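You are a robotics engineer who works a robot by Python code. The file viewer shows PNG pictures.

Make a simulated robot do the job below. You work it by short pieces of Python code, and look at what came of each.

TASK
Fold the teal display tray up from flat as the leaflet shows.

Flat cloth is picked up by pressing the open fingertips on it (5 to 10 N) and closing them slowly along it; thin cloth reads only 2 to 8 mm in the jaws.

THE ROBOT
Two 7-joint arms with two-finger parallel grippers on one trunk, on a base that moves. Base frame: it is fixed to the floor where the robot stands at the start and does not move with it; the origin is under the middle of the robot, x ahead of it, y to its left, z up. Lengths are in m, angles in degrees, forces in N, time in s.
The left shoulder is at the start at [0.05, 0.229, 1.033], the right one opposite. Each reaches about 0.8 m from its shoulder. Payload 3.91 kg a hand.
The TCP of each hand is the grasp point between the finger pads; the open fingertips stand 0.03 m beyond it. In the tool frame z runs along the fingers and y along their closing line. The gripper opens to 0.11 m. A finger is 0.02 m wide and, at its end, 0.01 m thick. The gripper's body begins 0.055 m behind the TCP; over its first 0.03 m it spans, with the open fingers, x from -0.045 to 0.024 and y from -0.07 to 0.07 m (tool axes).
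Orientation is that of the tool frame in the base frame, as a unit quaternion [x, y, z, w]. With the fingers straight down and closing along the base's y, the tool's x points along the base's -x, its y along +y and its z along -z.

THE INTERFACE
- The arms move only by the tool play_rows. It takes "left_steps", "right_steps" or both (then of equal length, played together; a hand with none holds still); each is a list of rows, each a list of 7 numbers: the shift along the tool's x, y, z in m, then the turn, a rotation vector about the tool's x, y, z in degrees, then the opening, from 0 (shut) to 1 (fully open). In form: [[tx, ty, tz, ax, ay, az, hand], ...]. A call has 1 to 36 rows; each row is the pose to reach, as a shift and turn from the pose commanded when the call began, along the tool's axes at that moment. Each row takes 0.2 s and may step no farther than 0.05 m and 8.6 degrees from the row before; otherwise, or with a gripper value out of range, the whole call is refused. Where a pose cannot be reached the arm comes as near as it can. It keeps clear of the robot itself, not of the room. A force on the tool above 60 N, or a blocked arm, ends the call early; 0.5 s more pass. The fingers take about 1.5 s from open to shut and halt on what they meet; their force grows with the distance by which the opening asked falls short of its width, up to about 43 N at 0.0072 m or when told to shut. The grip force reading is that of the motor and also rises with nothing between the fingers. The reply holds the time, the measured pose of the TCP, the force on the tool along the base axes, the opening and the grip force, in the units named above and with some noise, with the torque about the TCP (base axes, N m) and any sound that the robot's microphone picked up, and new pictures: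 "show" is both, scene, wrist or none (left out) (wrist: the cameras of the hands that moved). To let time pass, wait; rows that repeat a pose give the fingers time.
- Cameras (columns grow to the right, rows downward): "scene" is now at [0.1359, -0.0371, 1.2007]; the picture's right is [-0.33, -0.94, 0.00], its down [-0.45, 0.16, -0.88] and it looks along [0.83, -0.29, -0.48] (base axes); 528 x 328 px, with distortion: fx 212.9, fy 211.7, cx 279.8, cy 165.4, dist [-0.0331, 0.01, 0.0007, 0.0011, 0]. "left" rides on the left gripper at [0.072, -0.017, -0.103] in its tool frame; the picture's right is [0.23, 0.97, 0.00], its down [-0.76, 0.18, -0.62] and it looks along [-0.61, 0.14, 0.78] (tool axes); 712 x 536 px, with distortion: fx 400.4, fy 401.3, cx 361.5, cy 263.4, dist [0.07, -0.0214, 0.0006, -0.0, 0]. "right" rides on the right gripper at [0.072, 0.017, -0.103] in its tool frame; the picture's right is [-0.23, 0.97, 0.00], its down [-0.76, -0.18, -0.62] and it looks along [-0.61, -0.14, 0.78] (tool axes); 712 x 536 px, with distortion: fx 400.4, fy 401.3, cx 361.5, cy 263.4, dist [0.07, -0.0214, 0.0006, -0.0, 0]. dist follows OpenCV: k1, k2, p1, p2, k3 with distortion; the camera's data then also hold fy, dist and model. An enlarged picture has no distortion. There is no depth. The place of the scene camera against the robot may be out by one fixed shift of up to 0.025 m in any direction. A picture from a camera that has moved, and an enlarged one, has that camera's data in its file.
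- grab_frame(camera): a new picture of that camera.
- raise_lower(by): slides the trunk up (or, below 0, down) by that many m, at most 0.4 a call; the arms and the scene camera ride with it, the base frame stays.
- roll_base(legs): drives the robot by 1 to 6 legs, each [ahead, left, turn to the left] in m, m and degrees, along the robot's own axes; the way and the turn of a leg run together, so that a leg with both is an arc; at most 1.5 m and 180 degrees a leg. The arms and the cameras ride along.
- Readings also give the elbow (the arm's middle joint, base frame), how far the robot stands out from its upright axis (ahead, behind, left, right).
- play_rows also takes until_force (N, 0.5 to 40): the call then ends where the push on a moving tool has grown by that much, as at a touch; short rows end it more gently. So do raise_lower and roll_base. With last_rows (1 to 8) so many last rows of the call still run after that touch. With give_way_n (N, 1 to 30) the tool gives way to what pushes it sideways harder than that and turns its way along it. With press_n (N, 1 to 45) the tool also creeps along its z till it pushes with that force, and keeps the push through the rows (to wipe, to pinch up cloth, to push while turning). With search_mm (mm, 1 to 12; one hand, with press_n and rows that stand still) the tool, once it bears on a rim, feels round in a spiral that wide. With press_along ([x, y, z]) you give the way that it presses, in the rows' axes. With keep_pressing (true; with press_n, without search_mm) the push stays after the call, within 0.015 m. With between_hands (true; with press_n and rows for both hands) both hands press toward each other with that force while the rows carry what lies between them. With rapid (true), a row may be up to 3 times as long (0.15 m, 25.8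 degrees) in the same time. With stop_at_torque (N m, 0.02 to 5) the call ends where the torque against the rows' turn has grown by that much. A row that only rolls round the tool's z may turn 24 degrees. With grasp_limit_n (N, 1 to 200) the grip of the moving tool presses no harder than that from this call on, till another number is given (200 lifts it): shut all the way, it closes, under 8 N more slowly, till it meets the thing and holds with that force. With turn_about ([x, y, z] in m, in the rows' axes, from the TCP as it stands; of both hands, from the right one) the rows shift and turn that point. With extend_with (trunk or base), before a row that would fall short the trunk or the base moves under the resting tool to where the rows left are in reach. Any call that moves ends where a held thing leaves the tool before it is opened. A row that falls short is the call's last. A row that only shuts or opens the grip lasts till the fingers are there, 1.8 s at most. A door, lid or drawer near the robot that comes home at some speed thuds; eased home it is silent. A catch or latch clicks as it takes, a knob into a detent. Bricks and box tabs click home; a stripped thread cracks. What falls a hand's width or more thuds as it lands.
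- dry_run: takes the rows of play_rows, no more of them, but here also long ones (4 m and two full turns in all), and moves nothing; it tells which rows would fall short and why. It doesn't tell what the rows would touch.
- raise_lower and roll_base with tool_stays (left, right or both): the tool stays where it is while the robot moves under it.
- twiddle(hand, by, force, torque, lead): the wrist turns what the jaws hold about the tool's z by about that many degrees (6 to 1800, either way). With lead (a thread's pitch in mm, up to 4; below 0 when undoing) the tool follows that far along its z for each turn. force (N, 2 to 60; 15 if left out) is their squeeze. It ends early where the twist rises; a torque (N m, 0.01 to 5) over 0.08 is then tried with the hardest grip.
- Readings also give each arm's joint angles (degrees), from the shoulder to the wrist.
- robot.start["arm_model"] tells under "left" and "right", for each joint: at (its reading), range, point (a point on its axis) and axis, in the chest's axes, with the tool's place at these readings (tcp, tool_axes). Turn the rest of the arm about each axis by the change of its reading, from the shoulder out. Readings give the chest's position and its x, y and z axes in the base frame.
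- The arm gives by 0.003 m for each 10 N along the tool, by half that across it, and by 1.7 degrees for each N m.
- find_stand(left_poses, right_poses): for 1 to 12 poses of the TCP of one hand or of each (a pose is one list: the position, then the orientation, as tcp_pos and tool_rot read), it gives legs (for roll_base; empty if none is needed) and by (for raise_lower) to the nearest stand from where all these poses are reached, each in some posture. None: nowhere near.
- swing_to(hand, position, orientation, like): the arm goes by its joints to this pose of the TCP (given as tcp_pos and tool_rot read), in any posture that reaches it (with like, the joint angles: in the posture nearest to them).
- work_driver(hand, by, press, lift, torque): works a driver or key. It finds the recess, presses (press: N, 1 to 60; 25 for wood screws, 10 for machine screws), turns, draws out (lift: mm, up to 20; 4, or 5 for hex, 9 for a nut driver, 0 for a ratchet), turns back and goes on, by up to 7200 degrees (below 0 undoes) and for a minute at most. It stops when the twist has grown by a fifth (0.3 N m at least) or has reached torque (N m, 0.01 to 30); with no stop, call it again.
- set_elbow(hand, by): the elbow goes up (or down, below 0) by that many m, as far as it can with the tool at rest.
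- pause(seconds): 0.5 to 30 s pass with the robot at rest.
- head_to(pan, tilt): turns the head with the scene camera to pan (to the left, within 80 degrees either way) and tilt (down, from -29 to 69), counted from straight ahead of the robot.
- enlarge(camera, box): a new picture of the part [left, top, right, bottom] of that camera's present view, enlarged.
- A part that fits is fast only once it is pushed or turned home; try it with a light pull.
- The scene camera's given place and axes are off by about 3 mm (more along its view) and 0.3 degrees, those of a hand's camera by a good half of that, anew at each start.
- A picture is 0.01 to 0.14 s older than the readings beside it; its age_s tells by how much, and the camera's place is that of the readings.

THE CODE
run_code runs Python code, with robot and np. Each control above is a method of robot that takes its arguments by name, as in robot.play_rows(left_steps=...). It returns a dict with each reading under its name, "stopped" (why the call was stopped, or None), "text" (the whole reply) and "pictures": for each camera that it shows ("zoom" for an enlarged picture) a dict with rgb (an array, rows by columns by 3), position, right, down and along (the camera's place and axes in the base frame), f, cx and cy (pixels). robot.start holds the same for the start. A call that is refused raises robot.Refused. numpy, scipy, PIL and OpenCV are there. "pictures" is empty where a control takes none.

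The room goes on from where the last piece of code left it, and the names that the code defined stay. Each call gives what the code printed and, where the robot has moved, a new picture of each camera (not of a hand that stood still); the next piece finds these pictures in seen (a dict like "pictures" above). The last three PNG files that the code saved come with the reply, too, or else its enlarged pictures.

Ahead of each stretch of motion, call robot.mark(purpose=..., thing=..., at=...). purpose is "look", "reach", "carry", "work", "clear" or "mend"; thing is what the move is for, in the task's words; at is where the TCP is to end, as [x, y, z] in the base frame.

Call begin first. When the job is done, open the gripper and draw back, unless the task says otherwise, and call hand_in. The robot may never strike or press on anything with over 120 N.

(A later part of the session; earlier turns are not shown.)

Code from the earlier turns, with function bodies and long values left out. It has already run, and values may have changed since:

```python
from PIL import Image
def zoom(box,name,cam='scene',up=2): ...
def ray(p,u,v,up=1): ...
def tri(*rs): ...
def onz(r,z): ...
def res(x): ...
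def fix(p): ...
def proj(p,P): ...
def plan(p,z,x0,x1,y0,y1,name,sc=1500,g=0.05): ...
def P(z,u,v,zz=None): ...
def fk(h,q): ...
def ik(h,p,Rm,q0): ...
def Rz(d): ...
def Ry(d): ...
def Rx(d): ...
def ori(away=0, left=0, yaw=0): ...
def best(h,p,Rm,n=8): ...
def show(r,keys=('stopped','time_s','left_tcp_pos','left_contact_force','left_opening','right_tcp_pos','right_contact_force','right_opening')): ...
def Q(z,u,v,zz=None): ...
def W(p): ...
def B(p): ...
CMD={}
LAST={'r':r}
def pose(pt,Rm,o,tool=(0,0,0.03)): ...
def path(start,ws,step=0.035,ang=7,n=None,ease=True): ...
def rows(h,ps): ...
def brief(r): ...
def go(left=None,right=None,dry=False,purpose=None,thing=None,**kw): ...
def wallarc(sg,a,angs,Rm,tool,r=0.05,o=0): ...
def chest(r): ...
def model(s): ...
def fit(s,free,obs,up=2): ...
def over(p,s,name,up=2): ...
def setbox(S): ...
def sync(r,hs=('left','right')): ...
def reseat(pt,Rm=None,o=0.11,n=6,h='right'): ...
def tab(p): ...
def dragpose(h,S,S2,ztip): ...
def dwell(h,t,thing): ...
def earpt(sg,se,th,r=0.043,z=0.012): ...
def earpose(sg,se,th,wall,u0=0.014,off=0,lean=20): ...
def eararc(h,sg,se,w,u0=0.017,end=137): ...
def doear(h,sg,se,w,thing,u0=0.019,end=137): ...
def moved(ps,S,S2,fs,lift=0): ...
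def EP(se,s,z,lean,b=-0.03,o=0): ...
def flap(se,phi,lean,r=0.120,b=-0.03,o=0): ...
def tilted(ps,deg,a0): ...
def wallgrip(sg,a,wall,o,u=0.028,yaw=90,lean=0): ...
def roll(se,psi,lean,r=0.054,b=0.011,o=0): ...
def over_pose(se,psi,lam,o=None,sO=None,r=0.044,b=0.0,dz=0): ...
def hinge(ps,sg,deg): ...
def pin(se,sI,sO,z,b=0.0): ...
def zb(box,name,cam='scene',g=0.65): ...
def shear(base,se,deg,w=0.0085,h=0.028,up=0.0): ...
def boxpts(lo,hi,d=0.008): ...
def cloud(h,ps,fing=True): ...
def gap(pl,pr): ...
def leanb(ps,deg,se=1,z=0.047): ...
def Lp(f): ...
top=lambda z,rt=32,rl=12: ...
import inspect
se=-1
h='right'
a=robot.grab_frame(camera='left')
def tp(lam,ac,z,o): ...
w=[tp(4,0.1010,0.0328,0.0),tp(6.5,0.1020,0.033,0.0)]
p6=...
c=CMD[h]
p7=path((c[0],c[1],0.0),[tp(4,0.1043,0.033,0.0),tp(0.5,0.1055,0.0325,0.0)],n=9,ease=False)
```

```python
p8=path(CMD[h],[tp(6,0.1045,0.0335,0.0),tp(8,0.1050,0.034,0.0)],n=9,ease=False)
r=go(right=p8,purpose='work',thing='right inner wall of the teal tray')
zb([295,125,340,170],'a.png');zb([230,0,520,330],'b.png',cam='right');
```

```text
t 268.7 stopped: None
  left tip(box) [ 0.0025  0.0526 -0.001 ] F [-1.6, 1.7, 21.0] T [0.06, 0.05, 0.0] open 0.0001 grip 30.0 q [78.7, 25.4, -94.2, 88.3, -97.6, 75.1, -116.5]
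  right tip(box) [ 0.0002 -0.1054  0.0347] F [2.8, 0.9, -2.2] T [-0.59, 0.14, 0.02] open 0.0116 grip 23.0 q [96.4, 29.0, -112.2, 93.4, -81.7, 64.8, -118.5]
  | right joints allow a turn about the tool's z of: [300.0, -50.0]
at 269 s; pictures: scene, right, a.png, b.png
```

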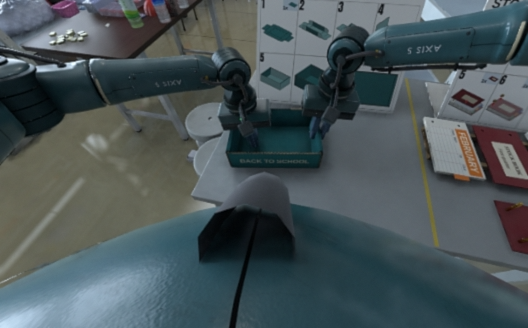

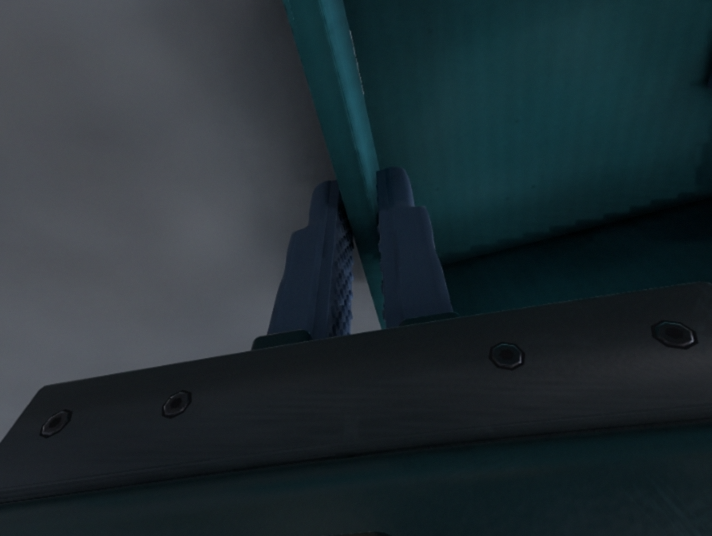

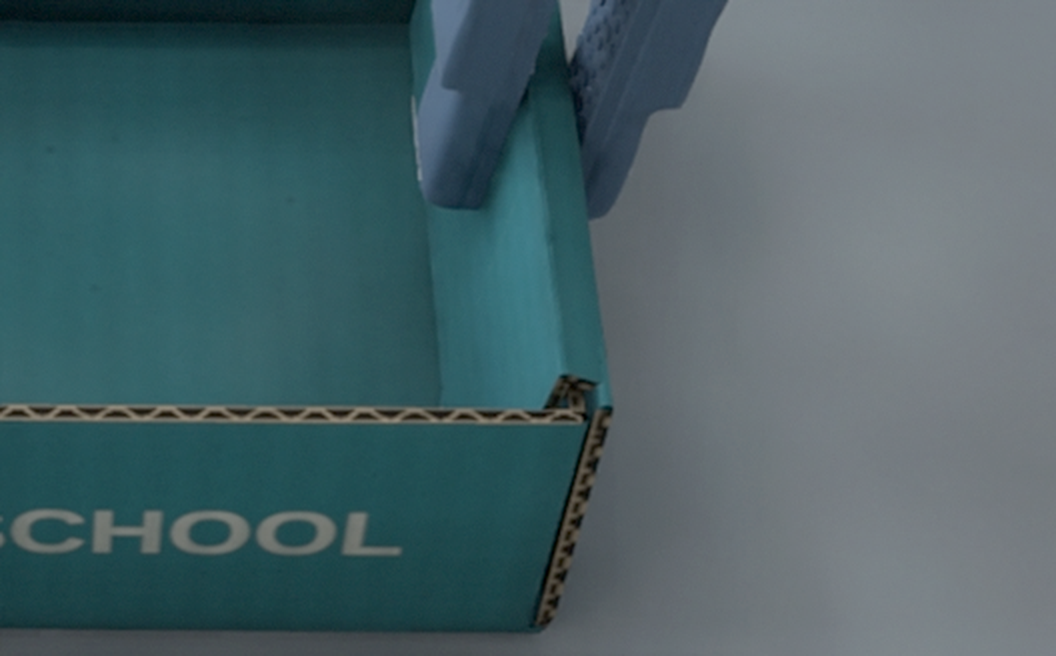

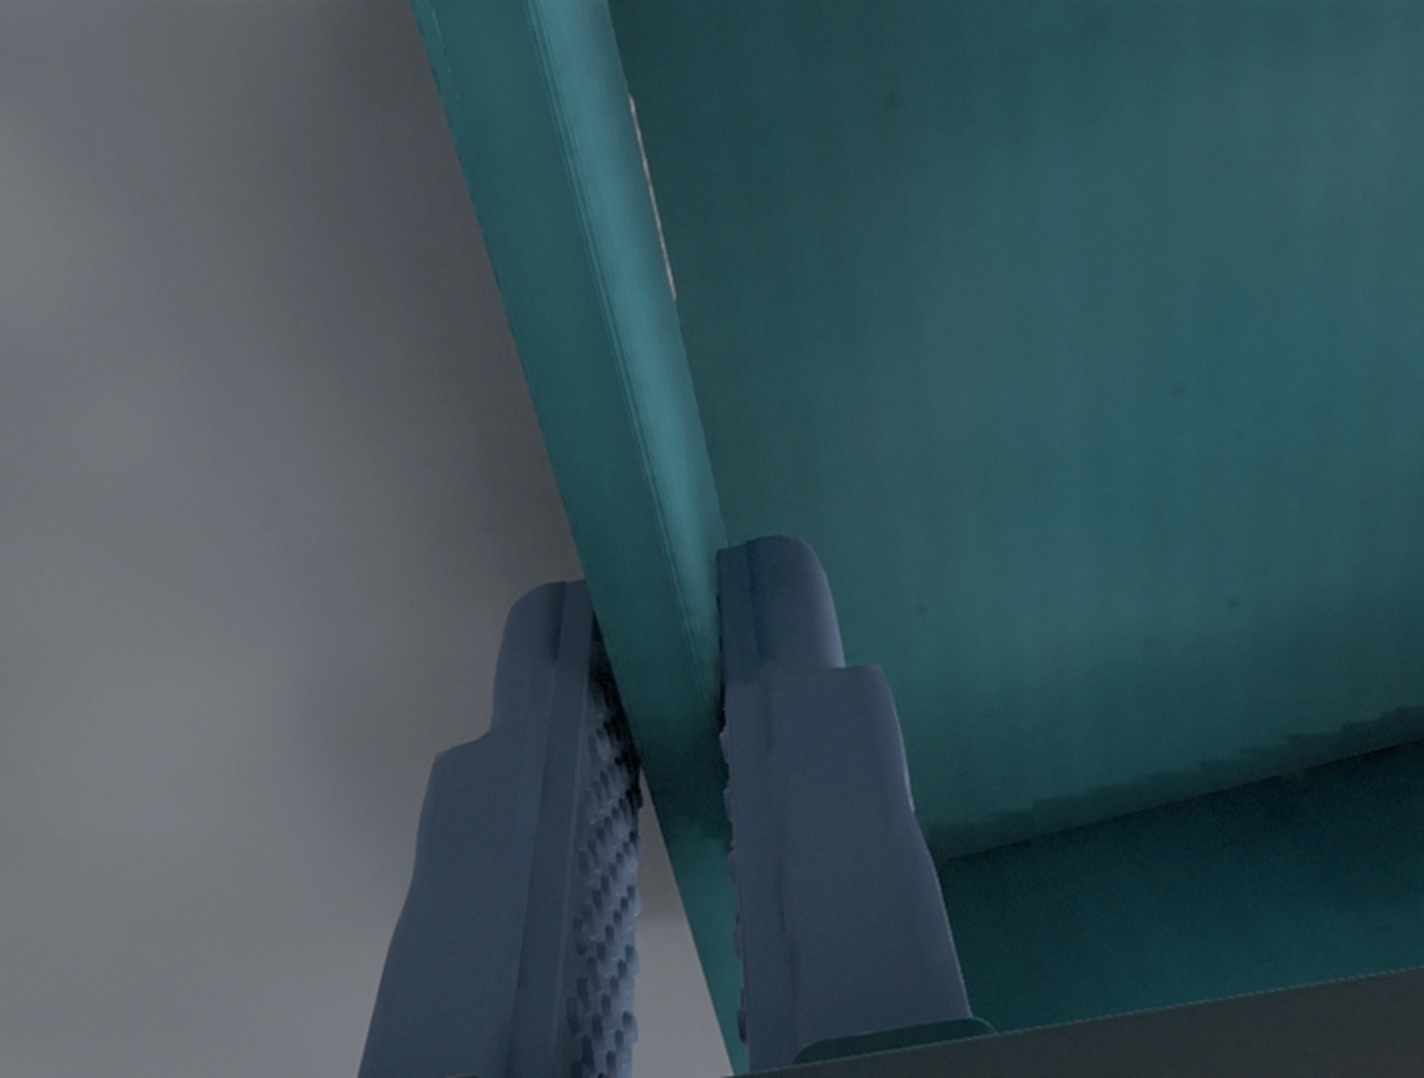

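```python
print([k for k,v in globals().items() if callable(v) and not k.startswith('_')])
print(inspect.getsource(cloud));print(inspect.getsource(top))
pL=zb([240,0,440,124],'a.png')
Image.fromarray(robot.start['pictures']['scene']['rgb']).resize((1056,656)).save('b.png')
```

```text
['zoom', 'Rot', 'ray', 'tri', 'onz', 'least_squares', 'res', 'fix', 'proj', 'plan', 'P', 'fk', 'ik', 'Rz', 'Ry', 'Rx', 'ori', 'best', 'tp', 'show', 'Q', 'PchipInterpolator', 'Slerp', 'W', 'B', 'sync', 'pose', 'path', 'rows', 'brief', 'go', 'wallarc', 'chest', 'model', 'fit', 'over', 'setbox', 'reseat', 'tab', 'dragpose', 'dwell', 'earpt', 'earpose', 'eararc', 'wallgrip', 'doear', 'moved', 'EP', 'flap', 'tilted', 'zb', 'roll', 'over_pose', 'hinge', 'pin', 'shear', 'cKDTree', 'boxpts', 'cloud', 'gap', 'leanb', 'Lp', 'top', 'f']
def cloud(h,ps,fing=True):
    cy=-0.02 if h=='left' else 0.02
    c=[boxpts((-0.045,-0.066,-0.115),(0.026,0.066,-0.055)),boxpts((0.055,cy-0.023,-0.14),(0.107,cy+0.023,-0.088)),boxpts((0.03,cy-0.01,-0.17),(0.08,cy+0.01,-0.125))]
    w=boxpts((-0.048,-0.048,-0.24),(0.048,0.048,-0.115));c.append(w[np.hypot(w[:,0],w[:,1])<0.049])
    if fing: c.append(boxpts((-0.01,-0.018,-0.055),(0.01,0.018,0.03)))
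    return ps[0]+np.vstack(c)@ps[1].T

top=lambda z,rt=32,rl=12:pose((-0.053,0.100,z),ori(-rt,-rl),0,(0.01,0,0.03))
at 269 s; pictures: a.png, b.png
```

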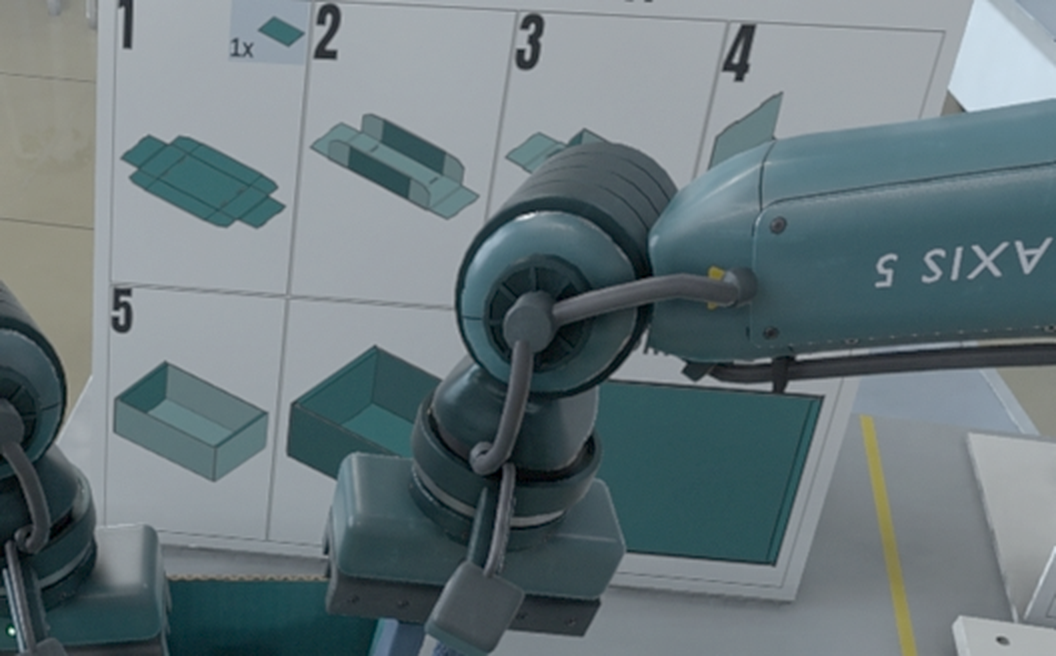

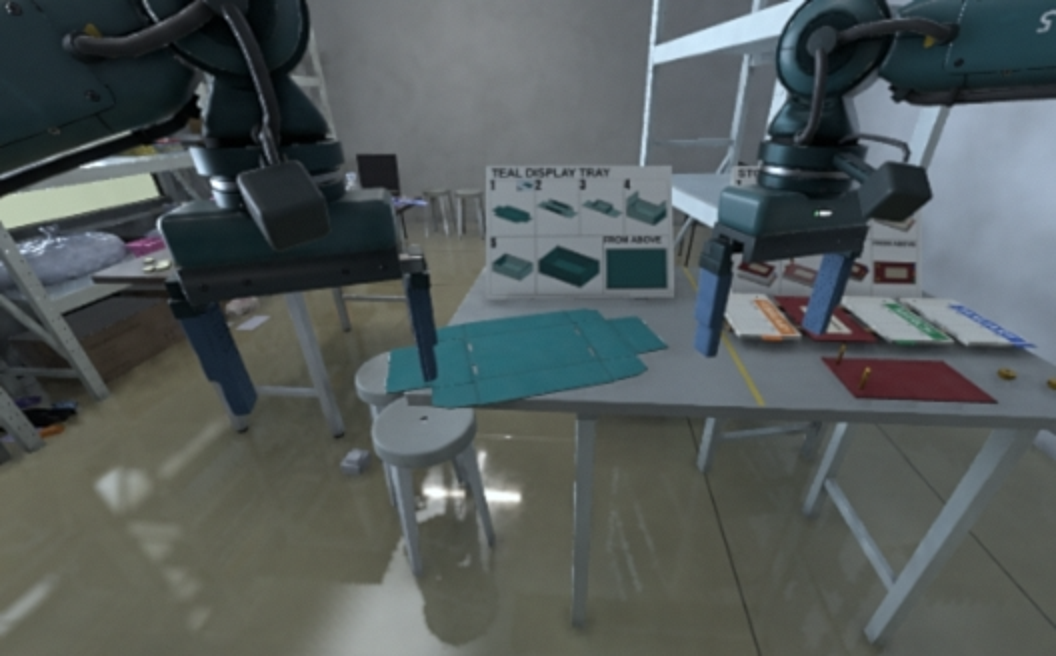

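```python
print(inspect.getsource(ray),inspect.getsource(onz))
def rr(u,v,p=pL):
    d=np.array(p['along'])+np.array(p['right'])*(u/2-p['cx'])/p['f']+np.array(p['down'])*(v/2-p['cy'])/p['f'];return d/np.linalg.norm(d)
C=np.array(pL['position'])
def oz(u,v,z=0.803): d=rr(u,v);return C+d*(z-C[2])/d[2]
A_,B_=oz(170,545),oz(795,600)
print(B(A_),B(B_))
ex=(B_-A_)/np.linalg.norm(B_-A_)
nR=np.cross(rr(795,600),rr(970,0));up=np.cross(nR,ex);up/=np.linalg.norm(up)*np.sign(up[2])
nL=np.cross(rr(105,520),rr(117,5));up2=np.cross(nR,nL);up2/=np.linalg.norm(up2)*np.sign(up2[2])
print(Rz(10)@up,Rz(10)@up2)
nn=np.cross(ex,up2);nn/=np.linalg.norm(nn);nn*=np.sign(nn@(C-A_))
d=rr(970,0);print('top seen',B(C+d*((A_-C)@nn)/(d@nn)))
def lclear(ps):
    c=np.vstack([cloud('right',ps),ps[0]+boxpts((-0.06,-0.05,-0.28),(0.06,0.05,-0.17))@ps[1].T])
    return ((c-A_)@nn).min()
base=tp(2.5,0.1060,0.033,0.0)
topL=lambda z,rt=32,rl=12,b=-0.053:pose((b,-0.1025,z),ori(-rt,rl),0,(0.01,0,0.03))
for dg in (0,15,20,25,30,36):
    q=leanb(base,dg,se)
    print(dg,round(lclear(q),3),[(rt,rl,round(float(gap(topL(0.058,rt,rl),q)),3)) for rt,rl in((32,12),(40,12),(32,25),(40,25),(25,35))])
```

```text
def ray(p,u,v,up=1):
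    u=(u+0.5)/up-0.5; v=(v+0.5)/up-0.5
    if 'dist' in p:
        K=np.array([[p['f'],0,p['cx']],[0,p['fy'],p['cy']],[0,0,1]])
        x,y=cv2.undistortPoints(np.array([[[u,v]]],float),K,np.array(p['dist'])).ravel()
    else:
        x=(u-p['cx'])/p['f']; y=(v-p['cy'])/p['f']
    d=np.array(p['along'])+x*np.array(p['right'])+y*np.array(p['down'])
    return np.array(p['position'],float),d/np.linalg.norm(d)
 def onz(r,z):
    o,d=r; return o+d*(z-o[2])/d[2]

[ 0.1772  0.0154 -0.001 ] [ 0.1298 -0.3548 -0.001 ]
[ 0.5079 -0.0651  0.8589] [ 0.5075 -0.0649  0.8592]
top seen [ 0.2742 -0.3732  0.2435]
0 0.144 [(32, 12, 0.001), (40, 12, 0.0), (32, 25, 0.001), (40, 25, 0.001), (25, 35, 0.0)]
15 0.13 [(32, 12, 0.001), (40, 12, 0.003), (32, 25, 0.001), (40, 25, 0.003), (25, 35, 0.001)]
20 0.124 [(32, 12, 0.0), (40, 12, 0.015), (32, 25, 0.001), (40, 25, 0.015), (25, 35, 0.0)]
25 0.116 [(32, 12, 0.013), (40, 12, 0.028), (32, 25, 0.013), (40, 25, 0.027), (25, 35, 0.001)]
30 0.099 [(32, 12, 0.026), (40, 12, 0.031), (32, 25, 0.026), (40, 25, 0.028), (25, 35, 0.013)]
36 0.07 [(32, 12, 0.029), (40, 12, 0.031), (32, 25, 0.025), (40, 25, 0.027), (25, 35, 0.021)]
at 269 s; pictures: none, as the robot has not moved
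```

```python
lw=[leanb(tp(5,0.1057,0.0335,0.0),4,se),leanb(tp(3,0.1062,0.033,0.0),12,se),leanb(tp(2.0,0.1062,0.032,0.0),22,se),leanb(tp(1.5,0.1062,0.031,0.0),32,se)]
p9=path(CMD[h],lw,n=14,ease=False)
go(right=p9,dry=True)
wl=[pose((-0.005,0.05,0.035),ori(-4,7),0),pose((-0.03,0.0,0.095),ori(-22,11),0),topL(0.098),topL(0.080)]
pl=path(CMD['left'],wl,step=0.025)
print(len(pl),[round(float(gap(q,lw[-1])),3) for q in pl])
go(left=pl+[topL(0.065),topL(0.047)],dry=True)
```

```text
dry 14 every row is in reach
11 [0.039, 0.038, 0.036, 0.042, 0.029, 0.008, 0.008, 0.01, 0.011, 0.013, 0.017]
dry 13 every row is in reach
at 269 s; pictures: scene
```

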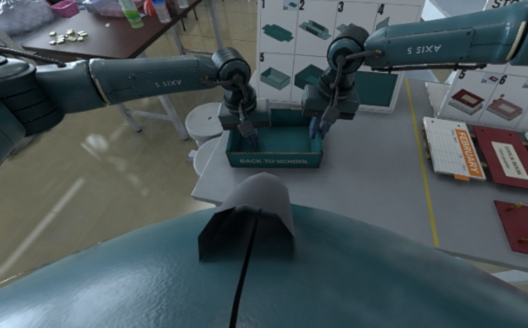

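```python
lw=[leanb(tp(5,0.1057,0.0335,0.0),4,se),leanb(tp(3,0.1062,0.033,0.0),12,se),leanb(tp(2.0,0.1062,0.032,0.0),24,se),leanb(tp(1.5,0.1062,0.031,0.0),36,se)]
p9=path(CMD[h],lw,n=14,ease=False)
wl=[pose((-0.005,0.05,0.035),ori(-5,7),0),pose((-0.045,0.01,0.092),ori(-28,11),0),topL(0.090,36,12,b=-0.064),topL(0.076,36,12,b=-0.055)]
pl=path(CMD['left'],wl,step=0.025)
print(len(pl),[round(float(gap(q,lw[-1])),3) for q in pl],[round(float(gap(CMD['left'],q)),3) for q in lw])
go(right=p9,dry=True)
r=go(right=p9,purpose='work',thing='right inner wall of the teal tray')
zb([295,125,340,170],'a.png');zb([230,0,520,330],'b.png',cam='right');
```

```text
12 [0.039, 0.038, 0.038, 0.052, 0.041, 0.037, 0.035, 0.038, 0.039, 0.04, 0.041, 0.037] [0.048, 0.045, 0.042, 0.041]
dry 14 every row is in reach
t 271.9 stopped: None
  left tip(box) [ 0.0023  0.0524 -0.001 ] F [-0.6, 1.8, 21.4] T [0.12, 0.05, -0.05] open 0.0001 grip 30.4 q [78.7, 25.4, -94.2, 88.3, -97.6, 75.0, -116.6]
  right tip(box) [-0.0062 -0.1069  0.0372] F [4.5, -1.9, 6.4] T [-0.17, -0.47, 0.01] open 0.0091 grip 19.7 q [85.9, 9.6, -108.0, 48.1, -58.0, 101.0, -142.9]
  | right joints allow a turn about the tool's z of: [320.0, -30.0]
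at 272 s; pictures: scene, right, a.png, b.png
```

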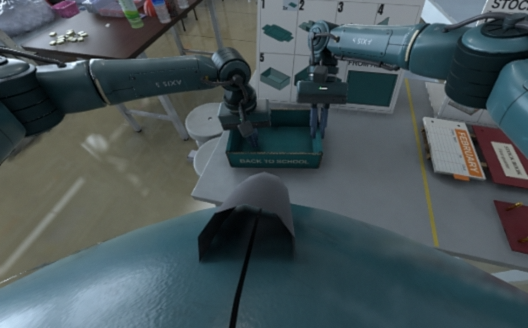

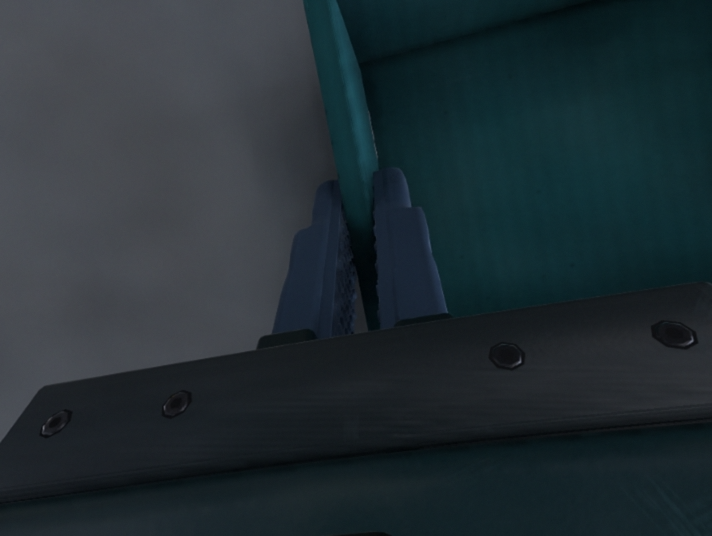

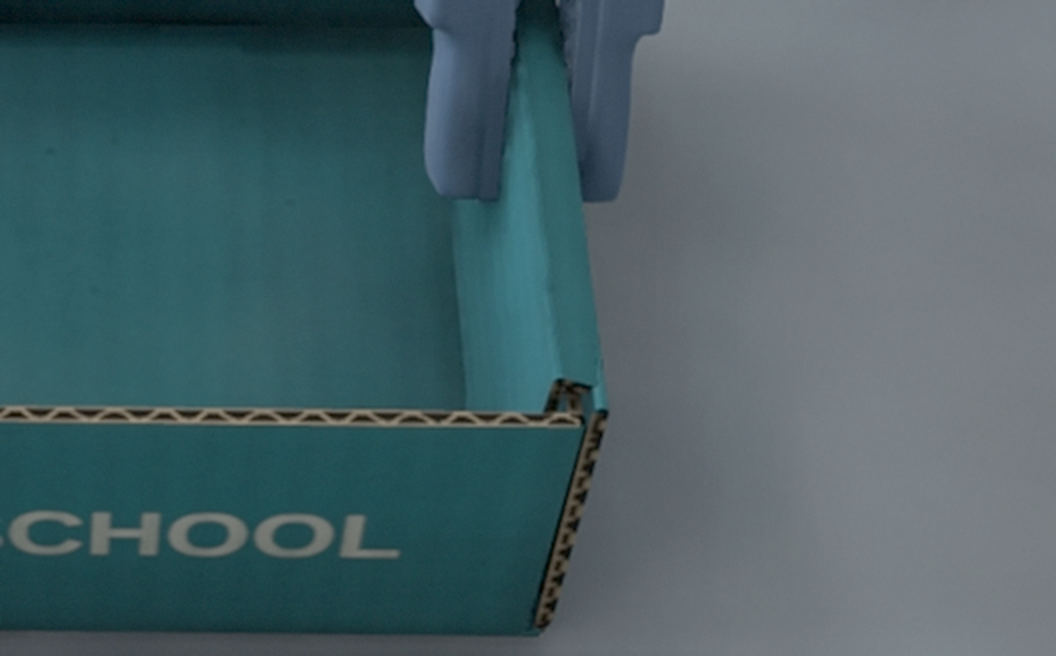

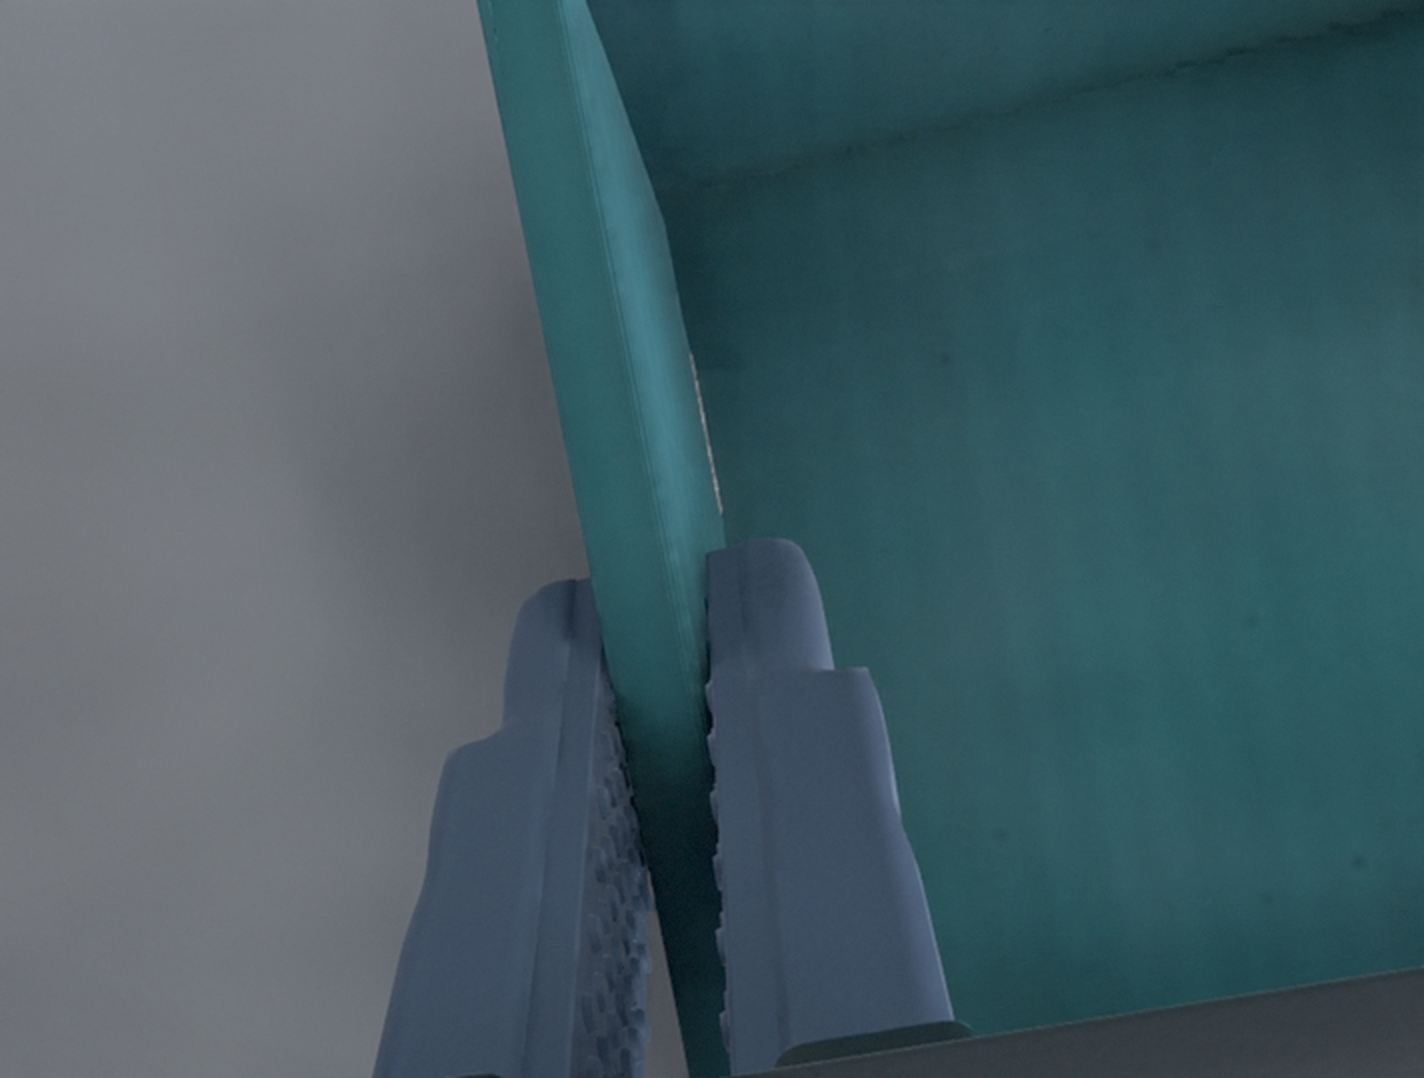

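```python
rq=leanb(tp(0,0.1072,0.0305,0.0),35,se)
pr=path(CMD['right'],[rq],n=4,ease=False)
go(left=pl,right=pr,dry=True)
r=go(left=pl,right=pr,purpose='reach',thing='top of the right inner wall of the teal tray',main='left')
zb([280,110,360,175],'a.png');zb([230,0,520,330],'b.png',cam='right');
```

```text
dry 12 every row is in reach
t 274.7 stopped: None
  left tip(box) [-0.0485 -0.1037  0.0772] F [-0.5, -0.1, 0.8] T [0.01, 0.01, 0.02] open 0.0001 grip 30.7 q [83.0, 7.0, -98.3, 110.5, -137.9, 81.9, -74.2]
  right tip(box) [-0.0091 -0.1068  0.0369] F [3.1, 0.4, 6.1] T [0.19, 0.1, -0.14] open 0.009 grip 18.9 q [86.1, 9.5, -108.2, 48.6, -58.1, 101.4, -142.5]
  | left joints allow a turn about the tool's z of: [130.0, -280.0]
  | right joints allow a turn about the tool's z of: [320.0, -30.0]
at 275 s; pictures: scene, left, a.png, b.png
```

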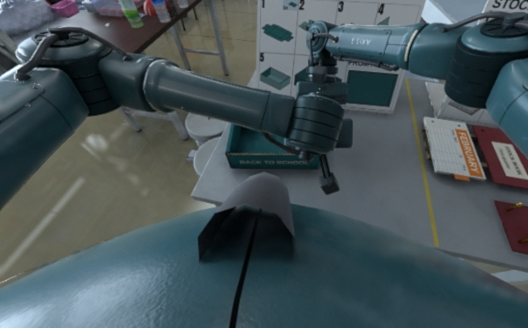

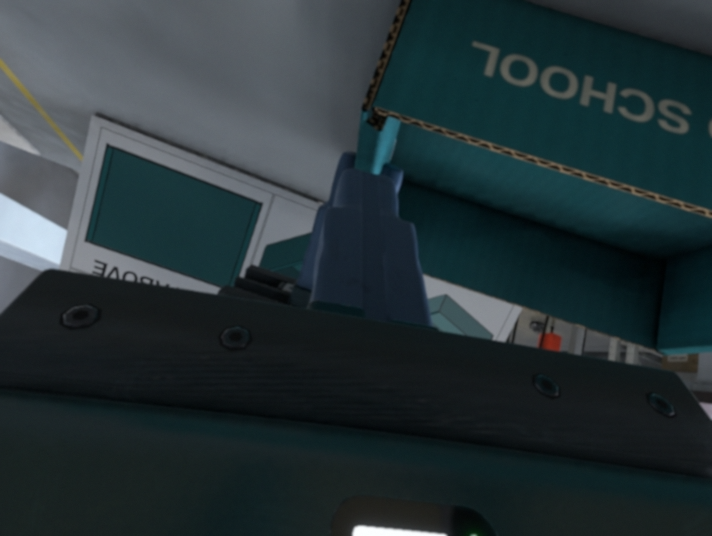

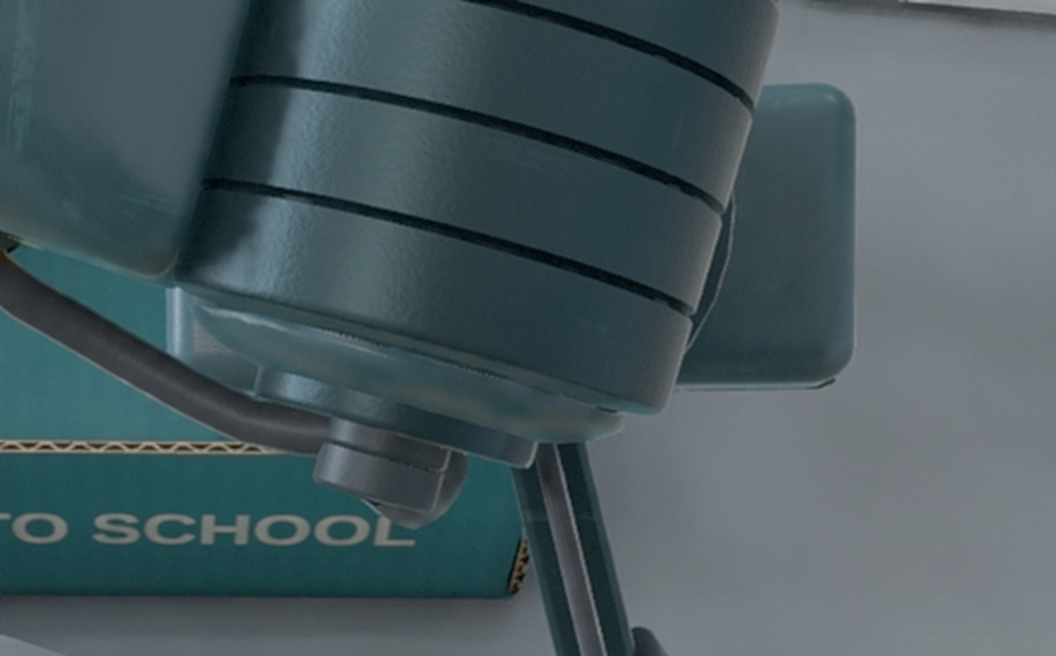

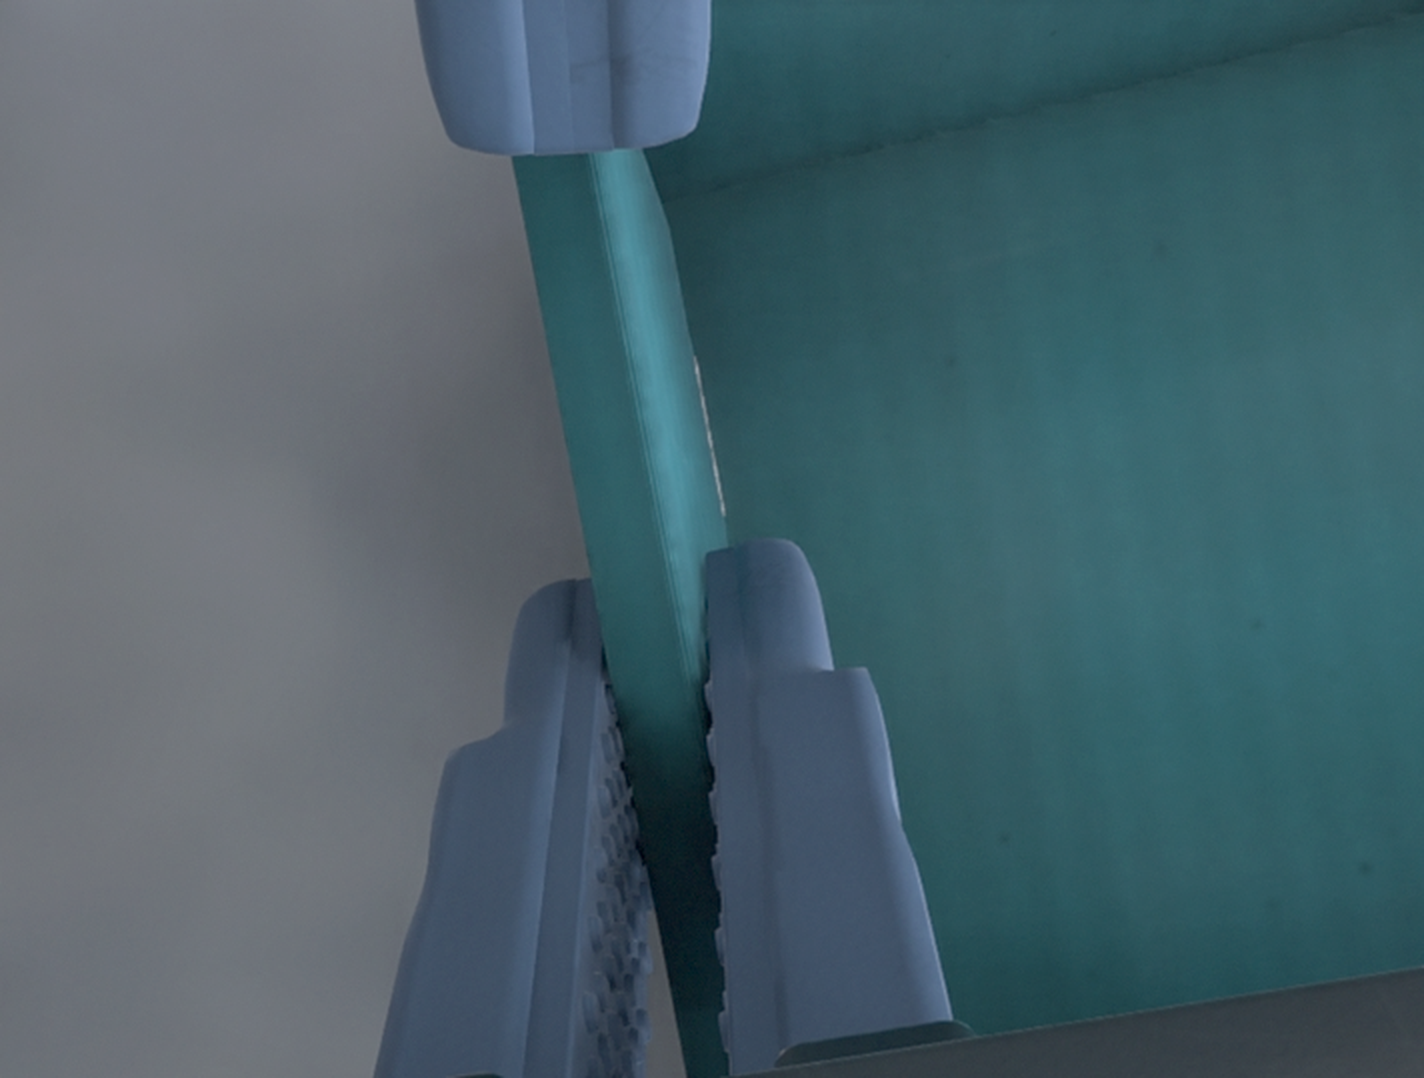

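```python
pp=path(CMD['left'],[topL(0.066,36,12,b=-0.052),topL(0.047,36,12,b=-0.050)],n=10,ease=False)
print([round(float(gap(q,rq)),3) for q in pp[:5]])
r=go(left=pp,purpose='work',thing='top of the right inner wall of the teal tray',until_force=34)
print(r['text'])
zb([300,60,460,190],'a.png',cam='left');zb([230,0,520,330],'b.png',cam='right');
```

```text
[0.034, 0.035, 0.035, 0.033, 0.031]
t 277.2 stopped: stopped in row 10 (left hand): the force on the tool changed by as much as was asked; the commanded pose now lies on the row's line, as far along as the tool got
  left tip(box) [-0.0441 -0.1052  0.0702] F [-0.6, 0.1, 3.2] T [-0.02, -0.02, -0.01] open 0.0001 grip 30.8 q [82.4, 7.0, -99.4, 109.9, -139.6, 80.6, -73.9]
  right tip(box) [-0.0077 -0.107   0.0374] F [1.2, -0.5, 1.1] T [-0.06, 0.05, -0.01] open 0.0087 grip 17.5 q [86.1, 9.5, -108.2, 48.4, -58.3, 101.6, -142.7]
  | left joints allow a turn about the tool's z of: [130.0, -270.0]
  | stopped in row 10 (left hand): the force on the tool changed by as much as was asked; the commanded pose now lies on the row's line, as far along as the tool got
time_s: 277.2
left_tcp_pos: [0.7395, -0.2885, 0.8976]
left_tool_rot: [0.113, 0.937, -0.131, 0.304]
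left_contact_force: [-0.6, 0.1, 3.2]
left_wrist_torque: [-0.02, -0.02, -0.01]
left_opening: 0.0001
left_grasp_force: 30.8
left_joint angles: [82.4, 7.0, -99.4, 109.9, -139.6, 80.6, -73.9]
left_elbow: [0.741, 0.0536, 1.0879]
right_tcp_pos: [0.8083, -0.3093, 0.8658]
right_tool_rot: [0.084, 0.949, 0.031, -0.303]
right_contact_force: [1.2, -0.5, 1.1]
right_wrist_torque: [-0.06, 0.05, -0.01]
right_opening: 0.0087
right_grasp_force: 17.5
right_joint angles: [86.1, 9.5, -108.2, 48.4, -58.3, 101.6, -142.7]
right_elbow: [0.6546, -0.4493, 1.1035]
left joints allow a turn about the tool's z of: [130.0, -270.0]
trunk travel left (down, up): [-0.351, 0.152]
robot x, y, heading: [0.3467, -0.1299, -10.0]
stands out: [0.655, 0.295, 0.306, 0.333]
chest position: [0.346, -0.1309, 1.1292]
chest axes: [[0.9851, -0.1718, 0.0003], [0.1718, 0.9851, -0.0001], [-0.0003, 0.0002, 1.0]]
head pan, tilt: [0.1, 56.0]
stopped in row 10 (left hand): the force on the tool changed by as much as was asked; the commanded pose now lies on the row's line, as far along as the tool got
at 277 s; pictures: scene, left, a.png, b.png
```

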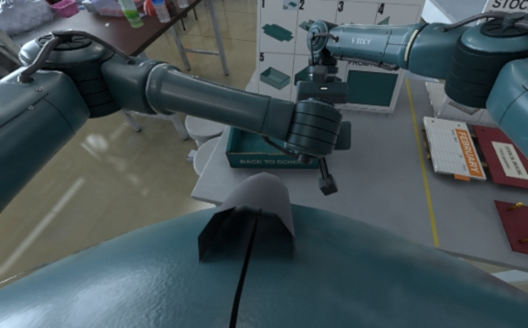

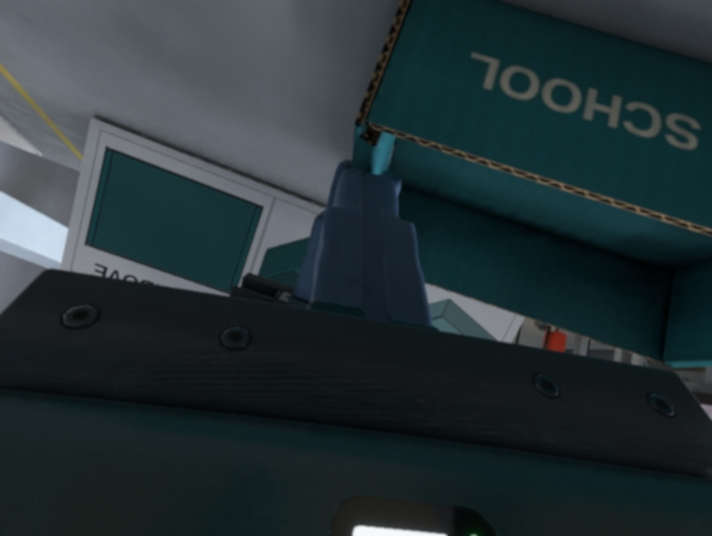

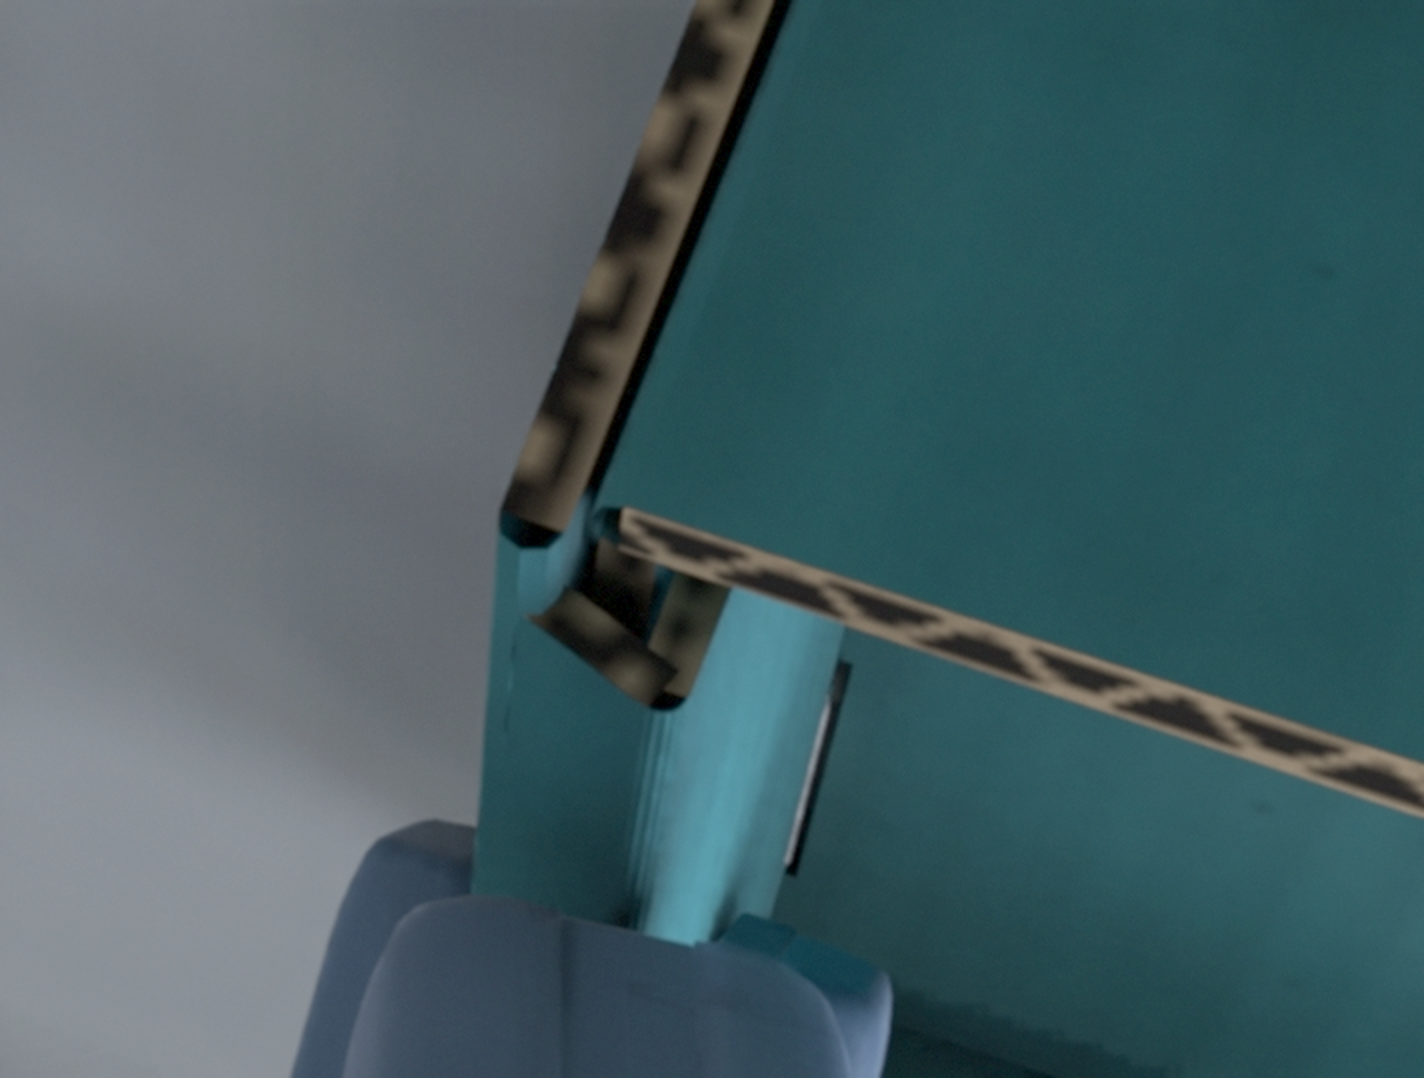

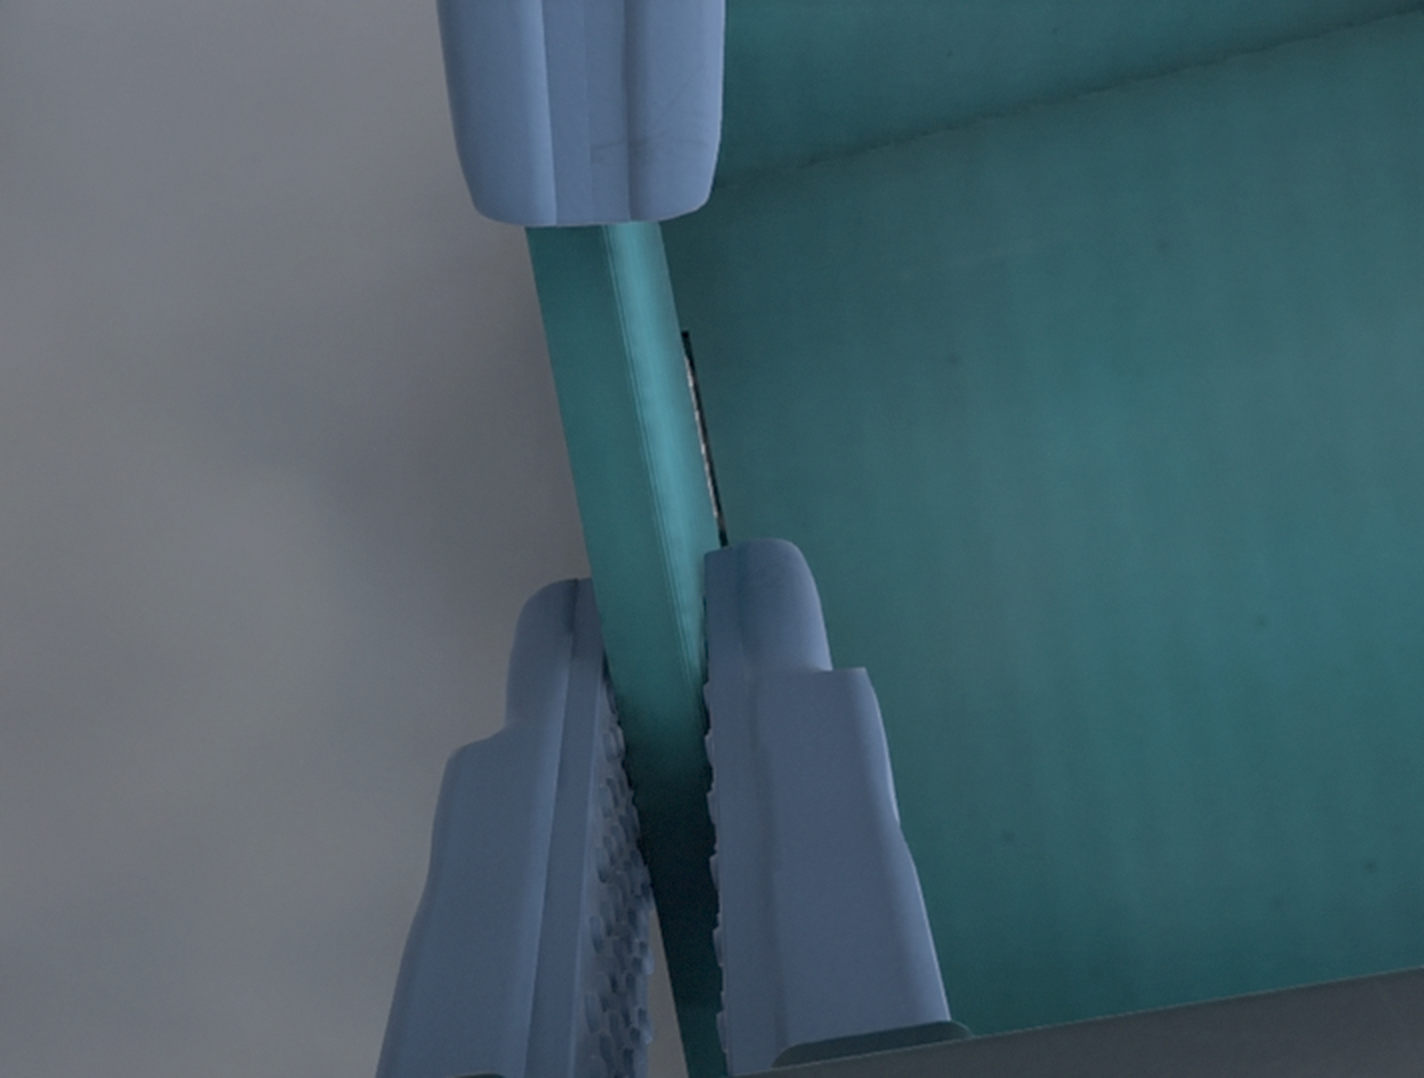

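```python
sync(LAST['r'],['left','right'])
cl=CMD['left'];cr=CMD['right']
print(B(cl[0]+cl[1]@[0.01,0,0.03]),cl[2],cr[2])
cl=(cl[0],cl[1],0.0);cr=(cr[0],cr[1],0.0);CMD['left']=cl;CMD['right']=cr
dn=(cl[0]+np.array([0,0,-0.0155]),cl[1],0.0)
pp=path(cl,[dn],n=5,ease=False)
pr=[cr]*7+[(cr[0],cr[1],0.0122)]*3
r=go(left=pp,right=pr,purpose='work',thing='top of the right inner wall of the teal tray',main='left')
zb([300,60,460,190],'a.png',cam='left');zb([230,0,520,330],'b.png',cam='right');
```

```text
[-0.0518 -0.1053  0.0634] 0.0 0.0
t 279.4 stopped: None
  left tip(box) [-0.0454 -0.1037  0.0663] F [-2.6, 1.9, 27.6] T [-0.2, -0.15, 0.03] open 0.0001 grip 30.5 q [81.9, 7.2, -100.1, 109.9, -141.1, 80.0, -73.5]
  right tip(box) [-0.0089 -0.1062  0.0367] F [-0.2, -1.1, -1.3] T [-0.04, 0.01, 0.01] open 0.0119 grip 0.1 q [85.7, 9.2, -108.2, 47.7, -58.2, 101.8, -142.9]
  | left joints allow a turn about the tool's z of: [140.0, -270.0]
  | right joints allow a turn about the tool's z of: [320.0, -30.0]
  | heard: click, click
at 279 s; pictures: scene, right, left, a.png, b.png
```

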